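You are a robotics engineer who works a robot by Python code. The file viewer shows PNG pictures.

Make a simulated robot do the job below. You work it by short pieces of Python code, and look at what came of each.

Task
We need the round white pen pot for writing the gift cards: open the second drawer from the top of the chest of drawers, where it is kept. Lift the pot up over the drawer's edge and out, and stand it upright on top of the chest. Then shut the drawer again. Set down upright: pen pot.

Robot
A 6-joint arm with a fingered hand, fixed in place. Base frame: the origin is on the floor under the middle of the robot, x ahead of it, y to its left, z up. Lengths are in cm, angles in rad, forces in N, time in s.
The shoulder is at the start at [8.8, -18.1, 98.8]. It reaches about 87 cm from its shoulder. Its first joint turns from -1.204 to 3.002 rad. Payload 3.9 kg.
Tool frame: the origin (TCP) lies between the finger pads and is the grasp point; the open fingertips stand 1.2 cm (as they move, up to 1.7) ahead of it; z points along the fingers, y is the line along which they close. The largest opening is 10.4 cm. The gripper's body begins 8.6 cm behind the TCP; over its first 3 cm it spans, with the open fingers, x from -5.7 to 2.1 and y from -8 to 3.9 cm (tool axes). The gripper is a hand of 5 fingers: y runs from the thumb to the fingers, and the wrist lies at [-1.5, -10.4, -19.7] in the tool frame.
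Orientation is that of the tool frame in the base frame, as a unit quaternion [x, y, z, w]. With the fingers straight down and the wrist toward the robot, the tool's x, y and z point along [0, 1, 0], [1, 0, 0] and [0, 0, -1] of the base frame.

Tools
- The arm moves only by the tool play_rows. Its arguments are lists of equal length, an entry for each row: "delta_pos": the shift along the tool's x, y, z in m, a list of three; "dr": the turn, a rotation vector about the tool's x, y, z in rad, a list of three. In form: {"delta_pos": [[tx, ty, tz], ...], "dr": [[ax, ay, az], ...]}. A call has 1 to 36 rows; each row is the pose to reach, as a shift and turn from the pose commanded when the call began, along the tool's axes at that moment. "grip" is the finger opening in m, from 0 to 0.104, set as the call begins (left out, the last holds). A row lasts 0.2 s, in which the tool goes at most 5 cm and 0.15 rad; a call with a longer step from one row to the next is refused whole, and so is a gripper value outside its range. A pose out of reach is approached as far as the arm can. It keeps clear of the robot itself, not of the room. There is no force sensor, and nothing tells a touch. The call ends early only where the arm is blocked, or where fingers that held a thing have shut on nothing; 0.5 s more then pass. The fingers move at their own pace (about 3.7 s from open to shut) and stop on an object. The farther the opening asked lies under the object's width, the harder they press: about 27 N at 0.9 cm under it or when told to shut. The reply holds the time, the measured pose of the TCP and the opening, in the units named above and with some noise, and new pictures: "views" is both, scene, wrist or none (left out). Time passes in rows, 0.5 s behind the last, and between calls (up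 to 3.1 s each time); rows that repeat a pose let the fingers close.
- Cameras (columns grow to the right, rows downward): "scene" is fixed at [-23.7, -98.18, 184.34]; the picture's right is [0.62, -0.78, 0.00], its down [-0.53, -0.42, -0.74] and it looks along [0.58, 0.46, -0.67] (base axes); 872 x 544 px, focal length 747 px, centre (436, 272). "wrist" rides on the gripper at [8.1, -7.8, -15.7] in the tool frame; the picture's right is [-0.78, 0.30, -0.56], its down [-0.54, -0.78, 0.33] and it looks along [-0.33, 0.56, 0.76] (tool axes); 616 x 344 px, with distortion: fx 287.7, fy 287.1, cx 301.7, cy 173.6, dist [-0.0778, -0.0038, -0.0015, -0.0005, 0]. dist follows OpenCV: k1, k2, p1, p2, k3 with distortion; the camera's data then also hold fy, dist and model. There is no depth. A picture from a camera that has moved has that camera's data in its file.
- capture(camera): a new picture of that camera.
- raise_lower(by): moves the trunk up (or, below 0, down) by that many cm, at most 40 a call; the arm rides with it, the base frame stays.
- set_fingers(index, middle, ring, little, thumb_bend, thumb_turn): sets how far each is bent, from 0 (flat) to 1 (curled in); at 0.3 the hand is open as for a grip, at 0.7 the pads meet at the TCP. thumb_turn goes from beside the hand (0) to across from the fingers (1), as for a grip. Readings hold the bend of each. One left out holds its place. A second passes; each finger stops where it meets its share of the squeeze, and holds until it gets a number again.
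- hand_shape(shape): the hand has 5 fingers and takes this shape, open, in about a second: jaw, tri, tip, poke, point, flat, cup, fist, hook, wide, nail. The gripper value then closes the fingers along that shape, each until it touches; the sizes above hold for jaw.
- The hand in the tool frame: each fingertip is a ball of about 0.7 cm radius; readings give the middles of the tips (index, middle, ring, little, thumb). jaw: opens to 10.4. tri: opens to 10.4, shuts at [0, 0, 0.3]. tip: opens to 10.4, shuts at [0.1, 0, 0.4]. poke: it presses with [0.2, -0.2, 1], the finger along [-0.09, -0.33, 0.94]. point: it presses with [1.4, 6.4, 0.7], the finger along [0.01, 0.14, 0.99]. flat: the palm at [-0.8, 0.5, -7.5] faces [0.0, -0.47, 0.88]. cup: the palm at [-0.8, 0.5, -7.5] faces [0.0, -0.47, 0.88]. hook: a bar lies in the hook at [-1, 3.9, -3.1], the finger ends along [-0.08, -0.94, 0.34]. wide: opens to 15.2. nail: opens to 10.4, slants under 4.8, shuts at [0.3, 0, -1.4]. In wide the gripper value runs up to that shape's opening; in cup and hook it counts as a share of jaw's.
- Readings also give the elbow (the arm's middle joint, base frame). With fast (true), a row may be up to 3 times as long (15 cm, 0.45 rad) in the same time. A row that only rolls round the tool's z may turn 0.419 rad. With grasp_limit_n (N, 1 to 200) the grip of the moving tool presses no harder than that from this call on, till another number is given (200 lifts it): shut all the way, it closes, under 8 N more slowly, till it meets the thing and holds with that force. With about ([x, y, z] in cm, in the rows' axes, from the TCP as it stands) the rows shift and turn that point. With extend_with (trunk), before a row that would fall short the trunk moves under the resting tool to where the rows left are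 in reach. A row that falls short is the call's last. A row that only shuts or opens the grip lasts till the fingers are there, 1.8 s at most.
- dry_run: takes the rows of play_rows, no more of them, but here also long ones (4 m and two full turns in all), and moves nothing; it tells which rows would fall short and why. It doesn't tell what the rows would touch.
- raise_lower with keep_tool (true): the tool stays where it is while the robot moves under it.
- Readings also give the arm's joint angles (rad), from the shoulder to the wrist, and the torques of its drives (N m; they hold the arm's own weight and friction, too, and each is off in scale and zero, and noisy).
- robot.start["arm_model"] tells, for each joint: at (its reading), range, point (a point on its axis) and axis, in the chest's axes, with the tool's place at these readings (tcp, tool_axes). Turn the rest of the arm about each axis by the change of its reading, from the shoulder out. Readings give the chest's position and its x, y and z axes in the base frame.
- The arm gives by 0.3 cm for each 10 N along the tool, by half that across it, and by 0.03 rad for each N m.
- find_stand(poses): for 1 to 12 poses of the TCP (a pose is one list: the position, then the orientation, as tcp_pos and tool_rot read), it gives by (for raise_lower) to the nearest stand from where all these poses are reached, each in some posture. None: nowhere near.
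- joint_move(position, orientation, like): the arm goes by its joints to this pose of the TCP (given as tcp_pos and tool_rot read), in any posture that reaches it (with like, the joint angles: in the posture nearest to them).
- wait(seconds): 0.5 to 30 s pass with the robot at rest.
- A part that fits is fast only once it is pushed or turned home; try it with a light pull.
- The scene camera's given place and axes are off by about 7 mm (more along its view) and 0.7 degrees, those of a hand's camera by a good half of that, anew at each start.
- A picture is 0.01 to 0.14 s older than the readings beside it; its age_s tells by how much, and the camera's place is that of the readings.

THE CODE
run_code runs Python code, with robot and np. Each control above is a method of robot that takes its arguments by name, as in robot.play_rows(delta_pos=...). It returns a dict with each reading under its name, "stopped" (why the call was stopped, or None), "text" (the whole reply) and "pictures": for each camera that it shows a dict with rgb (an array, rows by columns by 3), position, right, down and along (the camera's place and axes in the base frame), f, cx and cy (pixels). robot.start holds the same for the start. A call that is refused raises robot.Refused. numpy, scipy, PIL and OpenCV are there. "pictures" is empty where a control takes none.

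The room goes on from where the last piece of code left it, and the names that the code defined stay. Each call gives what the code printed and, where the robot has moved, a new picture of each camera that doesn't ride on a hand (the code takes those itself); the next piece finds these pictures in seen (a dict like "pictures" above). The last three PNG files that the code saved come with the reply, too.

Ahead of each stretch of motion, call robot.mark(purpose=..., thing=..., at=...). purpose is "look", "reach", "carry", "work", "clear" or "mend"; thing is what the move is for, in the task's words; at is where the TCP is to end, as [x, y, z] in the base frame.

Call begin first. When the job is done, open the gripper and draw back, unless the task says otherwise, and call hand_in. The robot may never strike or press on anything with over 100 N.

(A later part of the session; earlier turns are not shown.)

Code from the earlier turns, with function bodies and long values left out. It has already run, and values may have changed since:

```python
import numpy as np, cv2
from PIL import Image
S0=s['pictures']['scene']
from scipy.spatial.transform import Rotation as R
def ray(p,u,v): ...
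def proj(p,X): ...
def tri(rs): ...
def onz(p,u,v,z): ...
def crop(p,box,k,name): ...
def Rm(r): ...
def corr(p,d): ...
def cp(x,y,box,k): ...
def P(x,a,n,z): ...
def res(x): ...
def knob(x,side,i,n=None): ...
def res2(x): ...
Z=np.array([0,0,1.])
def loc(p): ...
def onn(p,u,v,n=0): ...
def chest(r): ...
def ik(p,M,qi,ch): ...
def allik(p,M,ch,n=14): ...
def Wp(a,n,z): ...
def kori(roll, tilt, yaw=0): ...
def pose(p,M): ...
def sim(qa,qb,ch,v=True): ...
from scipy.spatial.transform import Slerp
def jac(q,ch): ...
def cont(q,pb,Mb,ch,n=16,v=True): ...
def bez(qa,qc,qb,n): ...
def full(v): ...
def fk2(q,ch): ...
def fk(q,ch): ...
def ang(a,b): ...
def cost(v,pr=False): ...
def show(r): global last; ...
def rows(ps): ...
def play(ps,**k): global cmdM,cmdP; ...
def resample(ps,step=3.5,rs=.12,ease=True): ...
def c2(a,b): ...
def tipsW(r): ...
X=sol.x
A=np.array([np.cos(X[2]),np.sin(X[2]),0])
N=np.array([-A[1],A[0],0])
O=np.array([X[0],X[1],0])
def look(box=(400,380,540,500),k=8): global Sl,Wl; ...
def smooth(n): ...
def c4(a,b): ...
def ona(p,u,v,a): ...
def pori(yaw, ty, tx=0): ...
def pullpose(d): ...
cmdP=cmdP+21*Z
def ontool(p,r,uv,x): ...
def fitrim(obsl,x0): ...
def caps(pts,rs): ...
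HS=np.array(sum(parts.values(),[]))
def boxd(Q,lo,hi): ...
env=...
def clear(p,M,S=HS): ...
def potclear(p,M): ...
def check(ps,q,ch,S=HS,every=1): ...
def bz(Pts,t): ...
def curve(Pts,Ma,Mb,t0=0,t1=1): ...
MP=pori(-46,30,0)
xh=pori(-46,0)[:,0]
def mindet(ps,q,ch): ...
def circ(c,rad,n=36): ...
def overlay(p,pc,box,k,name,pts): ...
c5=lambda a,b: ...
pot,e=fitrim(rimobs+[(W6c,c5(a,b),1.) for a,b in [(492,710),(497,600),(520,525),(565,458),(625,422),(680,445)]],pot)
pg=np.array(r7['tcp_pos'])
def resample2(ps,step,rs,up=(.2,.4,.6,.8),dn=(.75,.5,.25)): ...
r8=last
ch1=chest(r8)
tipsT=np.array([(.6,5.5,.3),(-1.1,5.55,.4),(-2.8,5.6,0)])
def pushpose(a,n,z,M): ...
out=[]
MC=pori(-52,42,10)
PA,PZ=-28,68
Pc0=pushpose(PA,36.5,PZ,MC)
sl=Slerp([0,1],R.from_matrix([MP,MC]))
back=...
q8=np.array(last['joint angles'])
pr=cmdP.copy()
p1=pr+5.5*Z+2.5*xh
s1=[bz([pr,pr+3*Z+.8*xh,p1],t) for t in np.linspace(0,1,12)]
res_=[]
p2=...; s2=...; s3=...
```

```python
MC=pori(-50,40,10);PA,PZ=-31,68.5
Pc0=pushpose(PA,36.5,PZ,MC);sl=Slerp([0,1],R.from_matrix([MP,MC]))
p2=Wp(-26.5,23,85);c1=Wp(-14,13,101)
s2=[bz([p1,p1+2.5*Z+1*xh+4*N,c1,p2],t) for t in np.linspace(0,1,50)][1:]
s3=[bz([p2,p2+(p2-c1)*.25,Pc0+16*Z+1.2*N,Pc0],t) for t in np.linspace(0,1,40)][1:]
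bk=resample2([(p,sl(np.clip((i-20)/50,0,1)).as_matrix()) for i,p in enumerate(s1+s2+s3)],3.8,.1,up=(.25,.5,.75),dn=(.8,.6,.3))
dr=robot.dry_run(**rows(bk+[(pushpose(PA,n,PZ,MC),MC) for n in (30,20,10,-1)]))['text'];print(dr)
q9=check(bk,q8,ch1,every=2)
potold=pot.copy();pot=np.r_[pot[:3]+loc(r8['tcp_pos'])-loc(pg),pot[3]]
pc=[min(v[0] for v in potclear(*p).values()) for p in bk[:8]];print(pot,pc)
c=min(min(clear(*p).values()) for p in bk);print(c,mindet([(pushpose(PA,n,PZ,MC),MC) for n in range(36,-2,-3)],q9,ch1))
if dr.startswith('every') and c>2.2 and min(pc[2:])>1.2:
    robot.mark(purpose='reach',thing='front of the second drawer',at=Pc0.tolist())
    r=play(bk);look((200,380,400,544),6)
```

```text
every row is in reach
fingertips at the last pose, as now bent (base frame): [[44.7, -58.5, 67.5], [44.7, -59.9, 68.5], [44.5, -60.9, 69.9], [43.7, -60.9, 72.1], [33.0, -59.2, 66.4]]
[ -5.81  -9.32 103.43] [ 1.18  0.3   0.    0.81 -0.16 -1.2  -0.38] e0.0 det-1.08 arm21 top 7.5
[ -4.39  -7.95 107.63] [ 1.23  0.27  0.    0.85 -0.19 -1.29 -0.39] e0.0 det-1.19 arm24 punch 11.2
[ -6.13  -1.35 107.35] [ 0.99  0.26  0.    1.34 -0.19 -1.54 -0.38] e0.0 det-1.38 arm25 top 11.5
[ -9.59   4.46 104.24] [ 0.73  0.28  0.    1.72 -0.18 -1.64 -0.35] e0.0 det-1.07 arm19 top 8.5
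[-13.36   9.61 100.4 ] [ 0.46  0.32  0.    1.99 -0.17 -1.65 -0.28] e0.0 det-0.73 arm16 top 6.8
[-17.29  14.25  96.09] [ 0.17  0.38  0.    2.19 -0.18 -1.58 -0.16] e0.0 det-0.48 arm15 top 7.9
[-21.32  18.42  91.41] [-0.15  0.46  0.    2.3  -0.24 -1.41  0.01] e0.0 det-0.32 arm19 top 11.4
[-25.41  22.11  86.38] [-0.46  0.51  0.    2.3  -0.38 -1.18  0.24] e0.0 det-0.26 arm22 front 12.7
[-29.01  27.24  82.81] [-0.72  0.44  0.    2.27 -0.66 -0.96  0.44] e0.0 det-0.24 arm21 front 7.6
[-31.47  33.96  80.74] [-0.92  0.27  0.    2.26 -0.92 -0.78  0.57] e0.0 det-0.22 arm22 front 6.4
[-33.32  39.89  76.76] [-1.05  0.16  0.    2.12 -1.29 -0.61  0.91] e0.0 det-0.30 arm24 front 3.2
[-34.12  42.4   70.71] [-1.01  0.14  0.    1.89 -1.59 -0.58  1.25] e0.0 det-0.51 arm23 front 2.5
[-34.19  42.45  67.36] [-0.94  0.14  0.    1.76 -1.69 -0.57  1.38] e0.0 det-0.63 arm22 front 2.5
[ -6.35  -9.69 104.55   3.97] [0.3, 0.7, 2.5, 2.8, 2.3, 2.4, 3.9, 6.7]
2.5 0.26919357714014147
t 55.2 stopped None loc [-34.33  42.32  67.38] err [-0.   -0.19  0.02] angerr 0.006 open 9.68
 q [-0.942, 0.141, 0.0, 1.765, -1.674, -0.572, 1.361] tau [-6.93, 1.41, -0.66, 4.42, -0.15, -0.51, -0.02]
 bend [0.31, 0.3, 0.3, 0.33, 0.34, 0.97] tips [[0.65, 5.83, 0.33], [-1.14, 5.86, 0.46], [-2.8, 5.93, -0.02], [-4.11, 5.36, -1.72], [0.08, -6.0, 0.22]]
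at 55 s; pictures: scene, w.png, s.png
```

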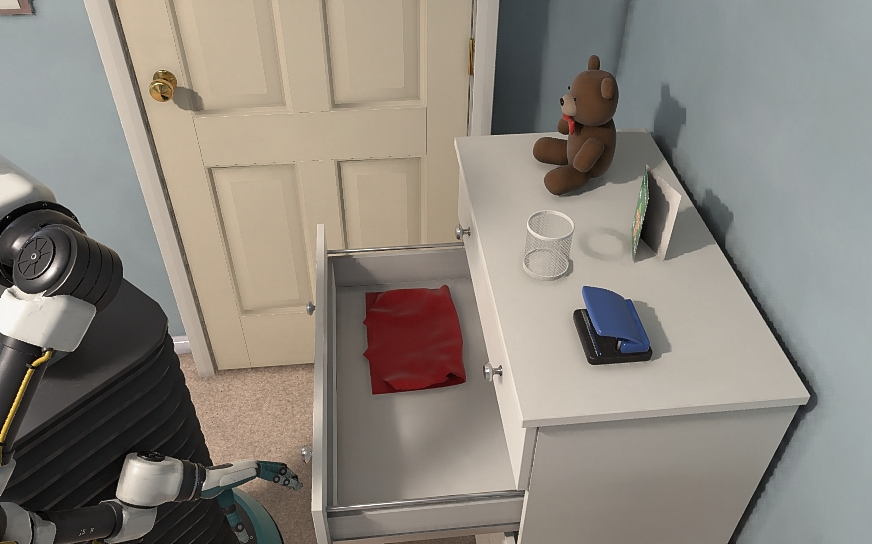

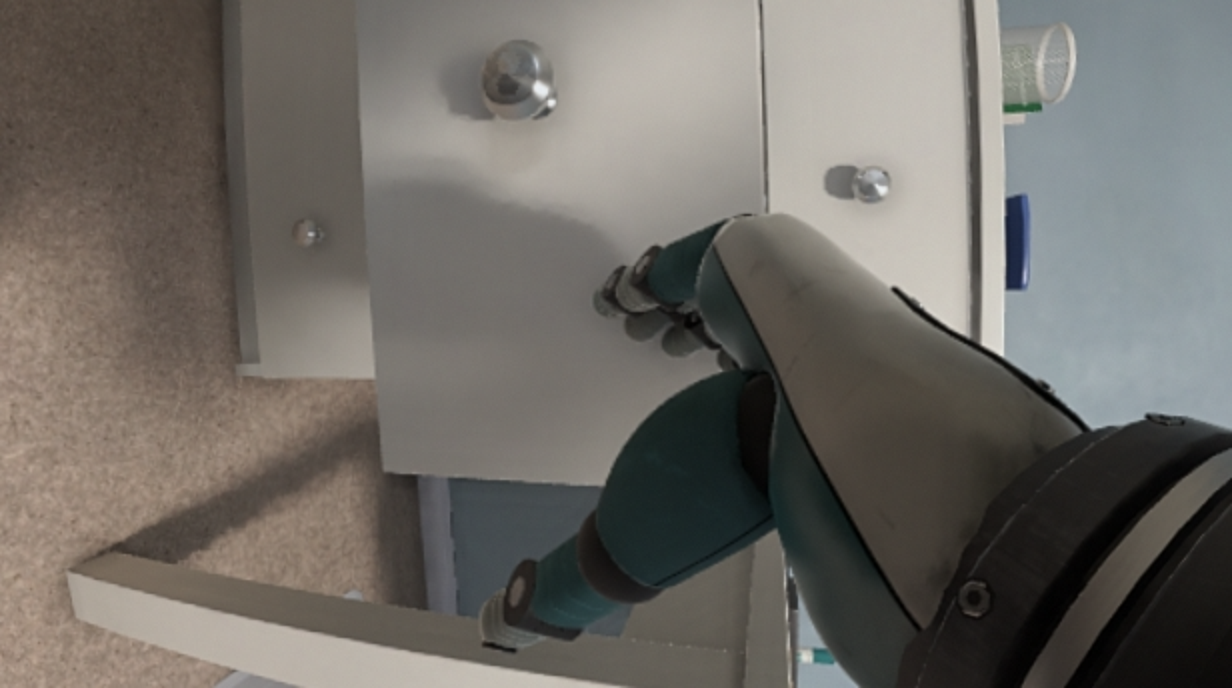

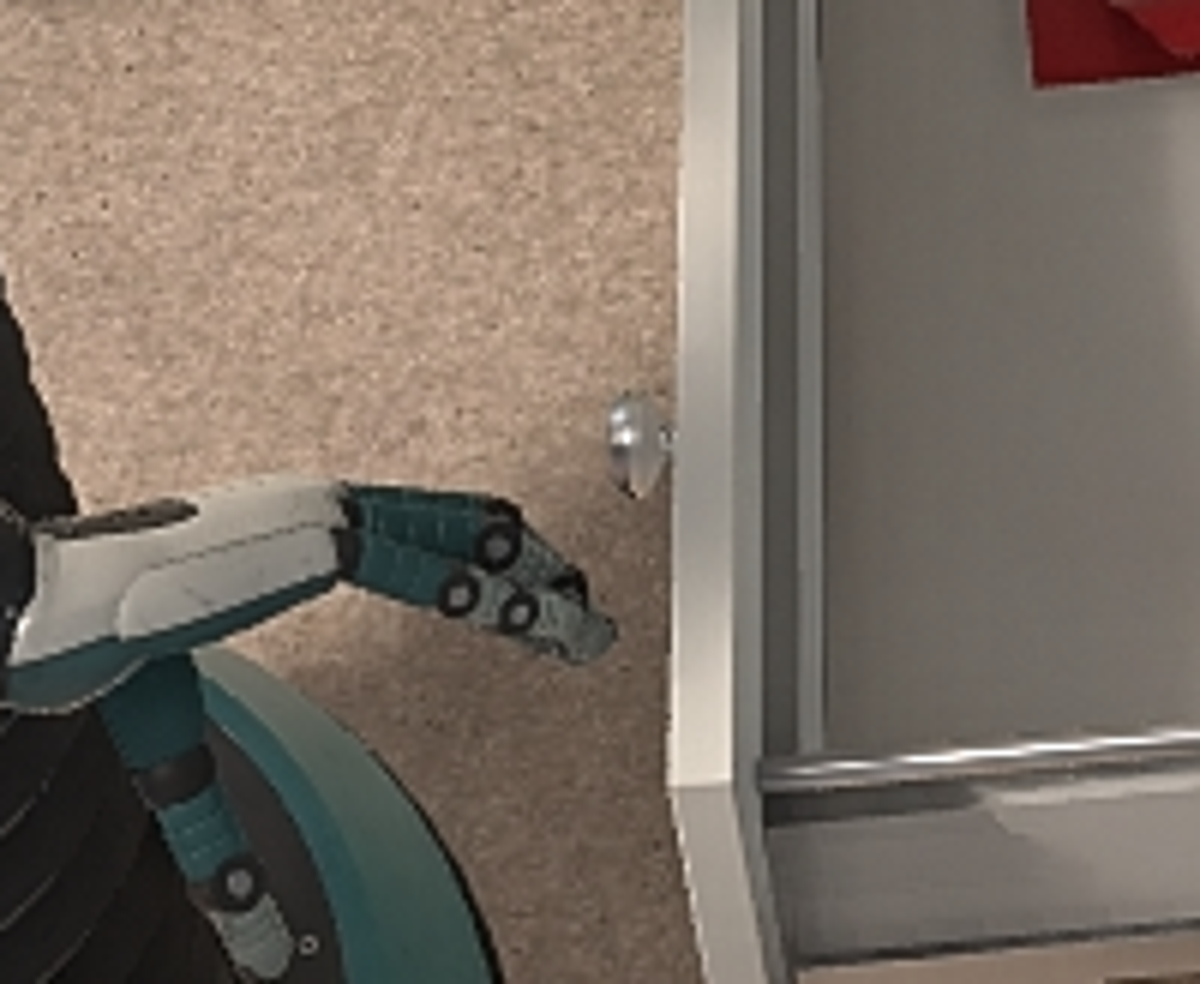

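```python
Wc=corr(Wl,X[18:24]);leg=[loc(onz(Wc,*c2(a,b),0)) for a,b in [(68,572),(78,620),(115,553)]];print('table leg',leg)
if max(l[0] for l in leg)<-46:
    st=[.6,.9,.9,1.1,1.5,1.9,2.3,2.5,2.5,2.5,2.5,2.5,2.5,2.4,2.2,2,1.7,1.4,1,.7,.5,.3]
    ns=36.5-np.cumsum(st)*36.4/sum(st)
    ps=[(pushpose(PA,n,PZ,MC),MC) for n in ns]
    robot.mark(purpose='work',thing='second drawer from the top',at=ps[-1][0].tolist())
    r=play(ps);look((450,410,560,544),8)
    print('lag',(np.array(r['tcp_pos'])-cmdP)@N,[loc(t) for t in tipsW(r)])
    crop(S0,(450,410,560,544),8,'s_start.png')
```

```text
table leg [array([-57.51,  23.74,   0.  ]), array([-63.37,  23.76,   0.  ]), array([-57.44,  18.06,   0.  ])]
t 60.1 stopped None loc [-34.06   6.    67.48] err [0.13 0.06 0.12] angerr 0.009 open 9.68
 q [-0.176, 0.602, 0.0, 1.157, -0.812, -0.302, 0.852] tau [4.84, 12.36, -0.37, 3.39, -0.24, -0.16, 0.1]
 bend [0.31, 0.3, 0.31, 0.33, 0.34, 0.97] tips [[0.65, 5.83, 0.33], [-1.14, 5.86, 0.46], [-2.66, 5.69, -0.02], [-4.16, 5.4, -1.82], [0.08, -6.0, 0.22]]
lag -0.048888041679099666 [array([-29.6 ,   2.18,  67.64]), array([-30.68,   1.21,  68.69]), array([-31.52,   0.84,  70.01]), array([-31.96,   1.29,  72.28]), array([-38.42,  10.  ,  66.42])]
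at 60 s; pictures: scene, w.png, s.png, s_start.png
```

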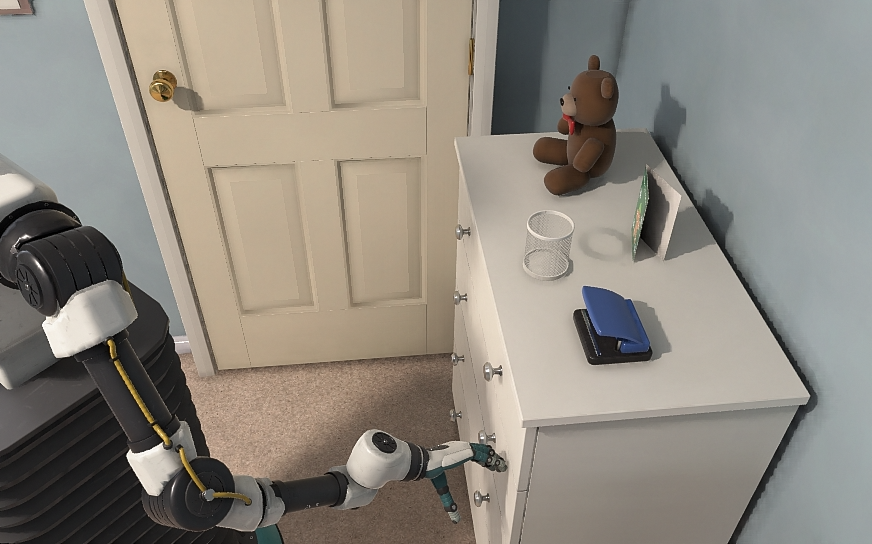

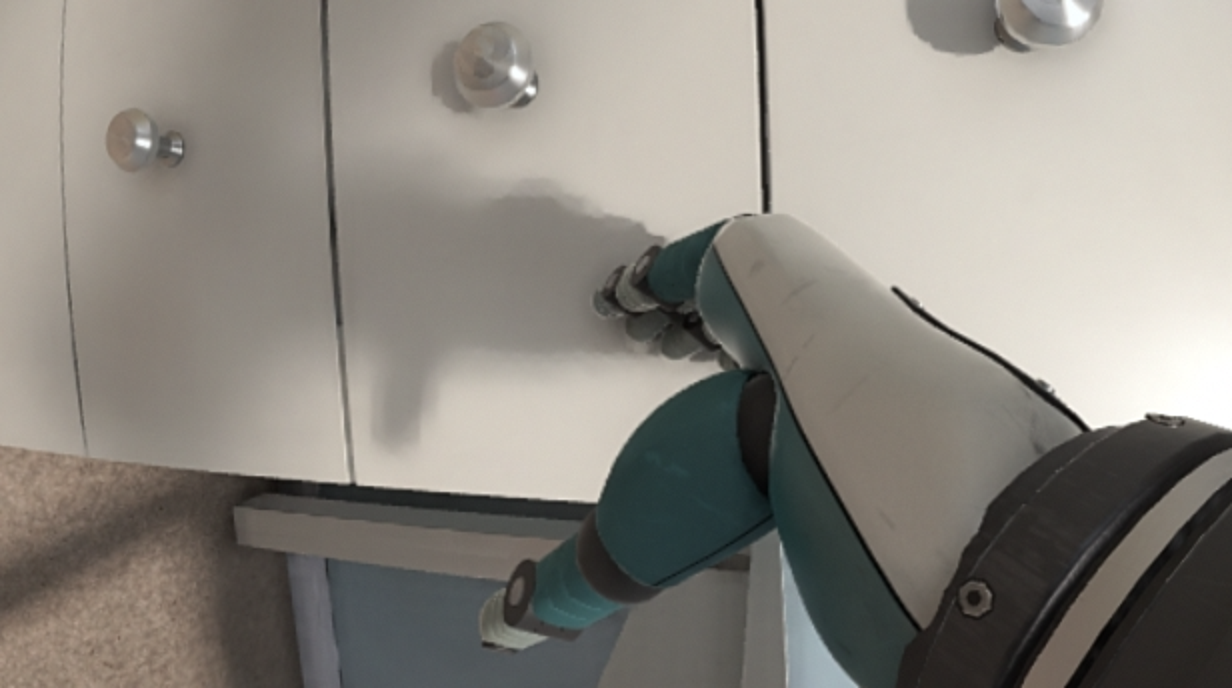

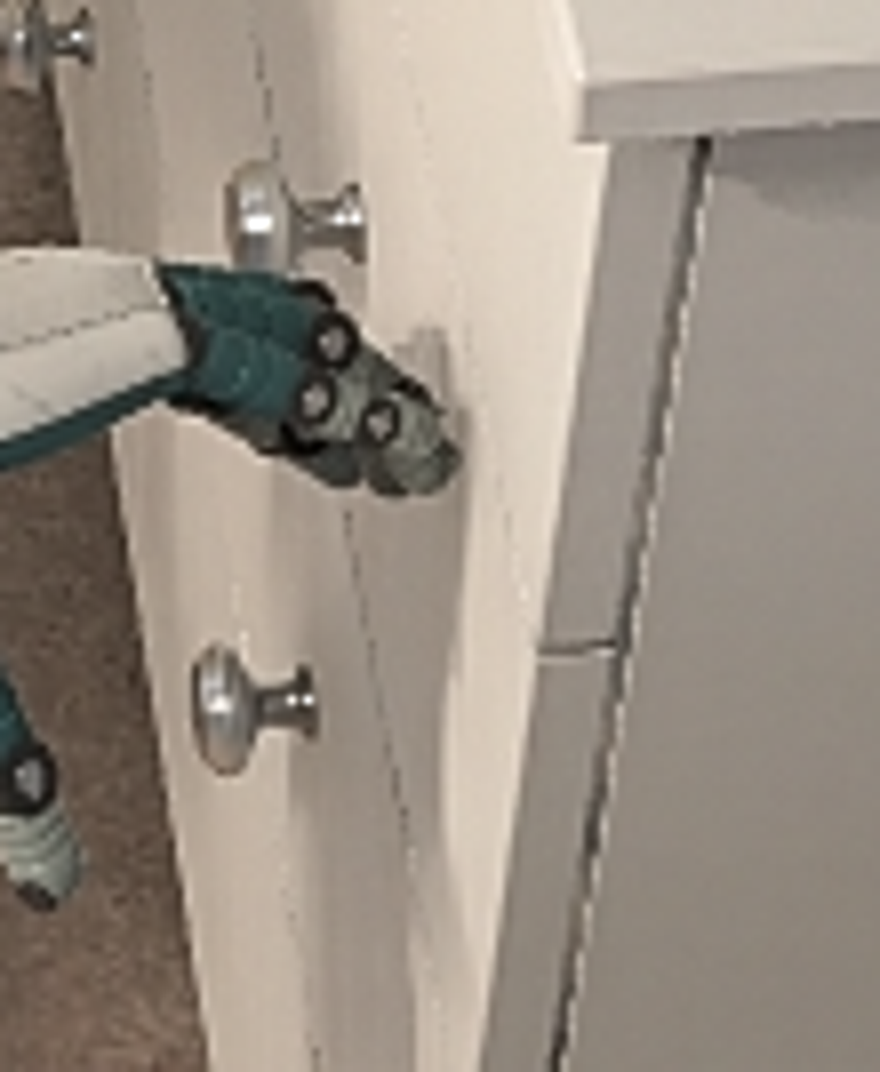

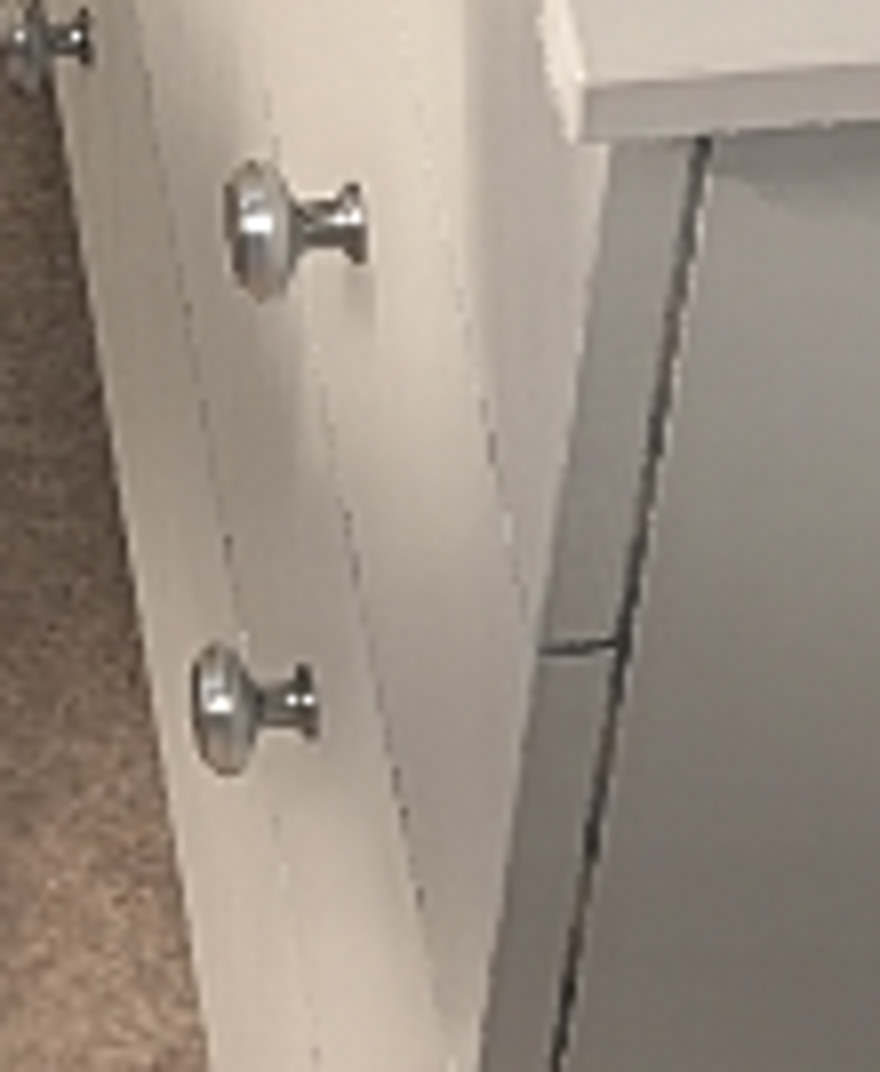

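```python
p0=cmdP.copy();pe=p0+15*N+4*Z+2*A
ps=[(p0+(pe-p0)*t,MC) for t in smooth(7)]
dr=robot.dry_run(**rows(ps))['text'];print(dr)
if dr.startswith('every'):
    robot.mark(purpose='clear',thing='second drawer from the top',at=pe.tolist())
    r=play(ps)
look((430,40,710,544),2)
Image.fromarray(np.hstack([S0['rgb'][40:544,430:710],Sl['rgb'][40:544,430:710]])).resize((1120,1008),Image.BICUBIC).save('s.png')
g=lambda p,b:cv2.cvtColor(p['rgb'],cv2.COLOR_RGB2GRAY)[b[1]:b[3],b[0]:b[2]].astype(np.float32)
print('knob shift px',cv2.phaseCorrelate(g(S0,(474,426,500,450)),g(Sl,(474,426,500,450))))
```

```text
every row is in reach
fingertips at the last pose, as now bent (base frame): [[34.8, -45.7, 71.5], [34.8, -47.1, 72.5], [34.6, -48.1, 73.8], [33.9, -48.1, 76.2], [23.1, -46.3, 70.4]]
t 64.0 stopped None loc [-32.26  21.02  71.41] err [-0.03 -0.08  0.05] angerr 0.005 open 9.68
 q [-0.586, 0.51, 0.0, 1.756, -0.819, -0.639, 0.789] tau [-0.85, 6.84, -0.47, 4.96, -0.62, -0.06, 0.02]
 bend [0.31, 0.3, 0.3, 0.32, 0.34, 0.97] tips [[0.65, 5.83, 0.33], [-1.14, 5.86, 0.46], [-2.61, 6.04, 0.03], [-4.27, 5.53, -1.81], [0.08, -6.0, 0.22]]
knob shift px ((0.6024347741334868, -0.013137581367955065), 0.8380723687601678)
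at 64 s; pictures: scene, w.png, s.png
```

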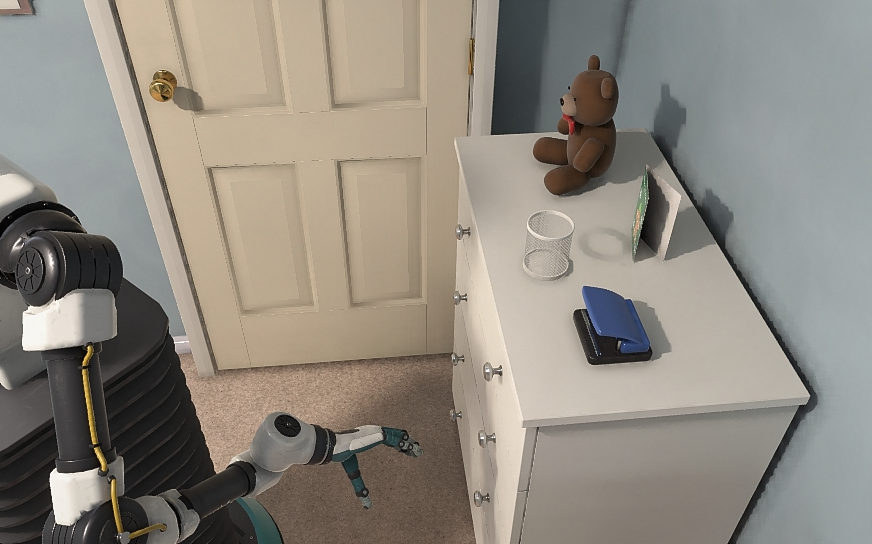

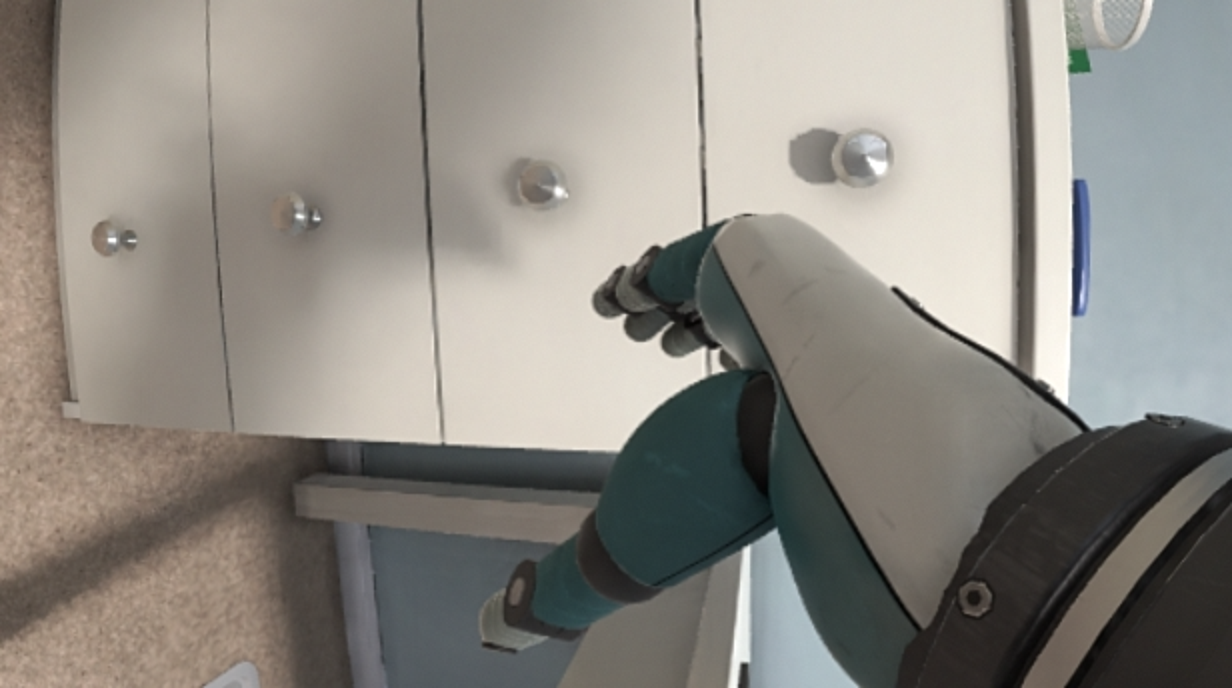

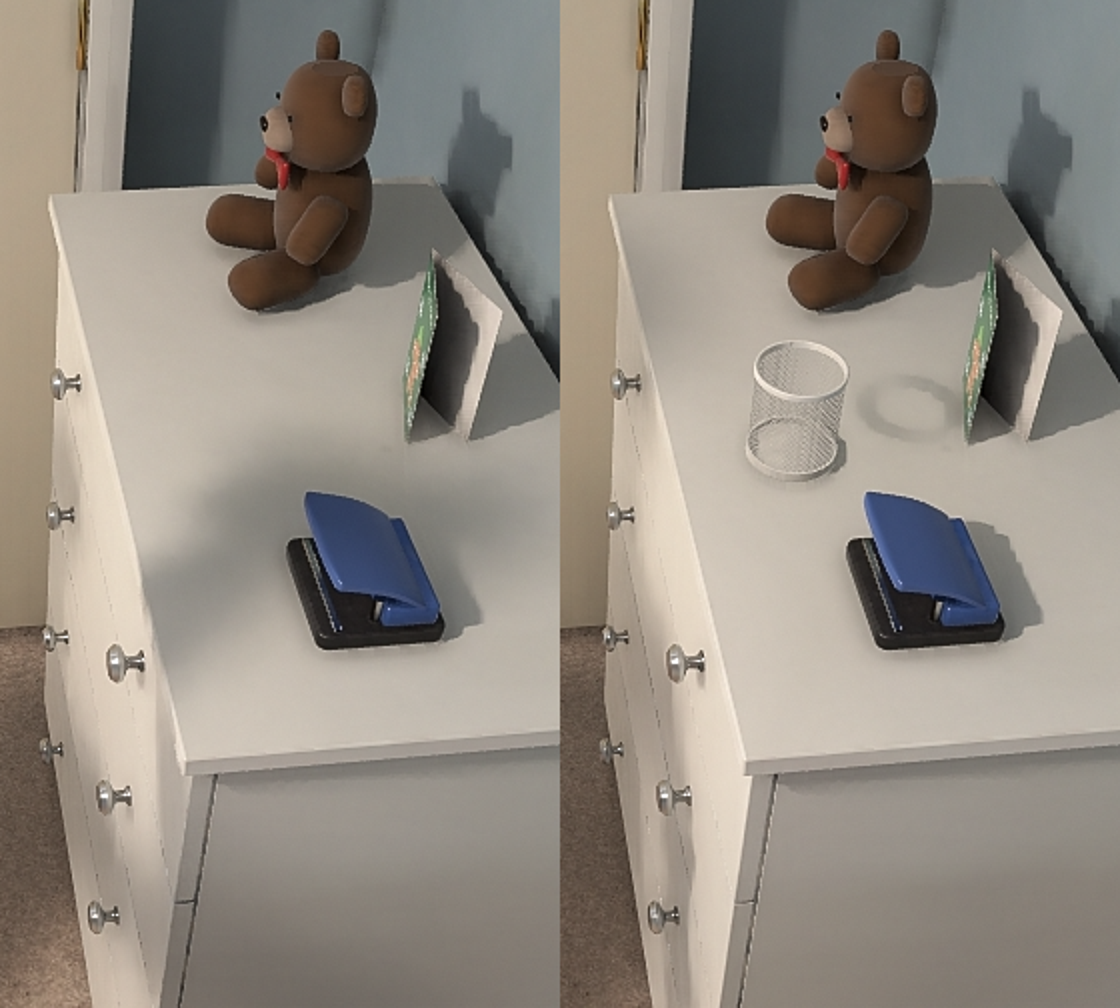

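Request:
hand_in()

```text
Handed in.
```

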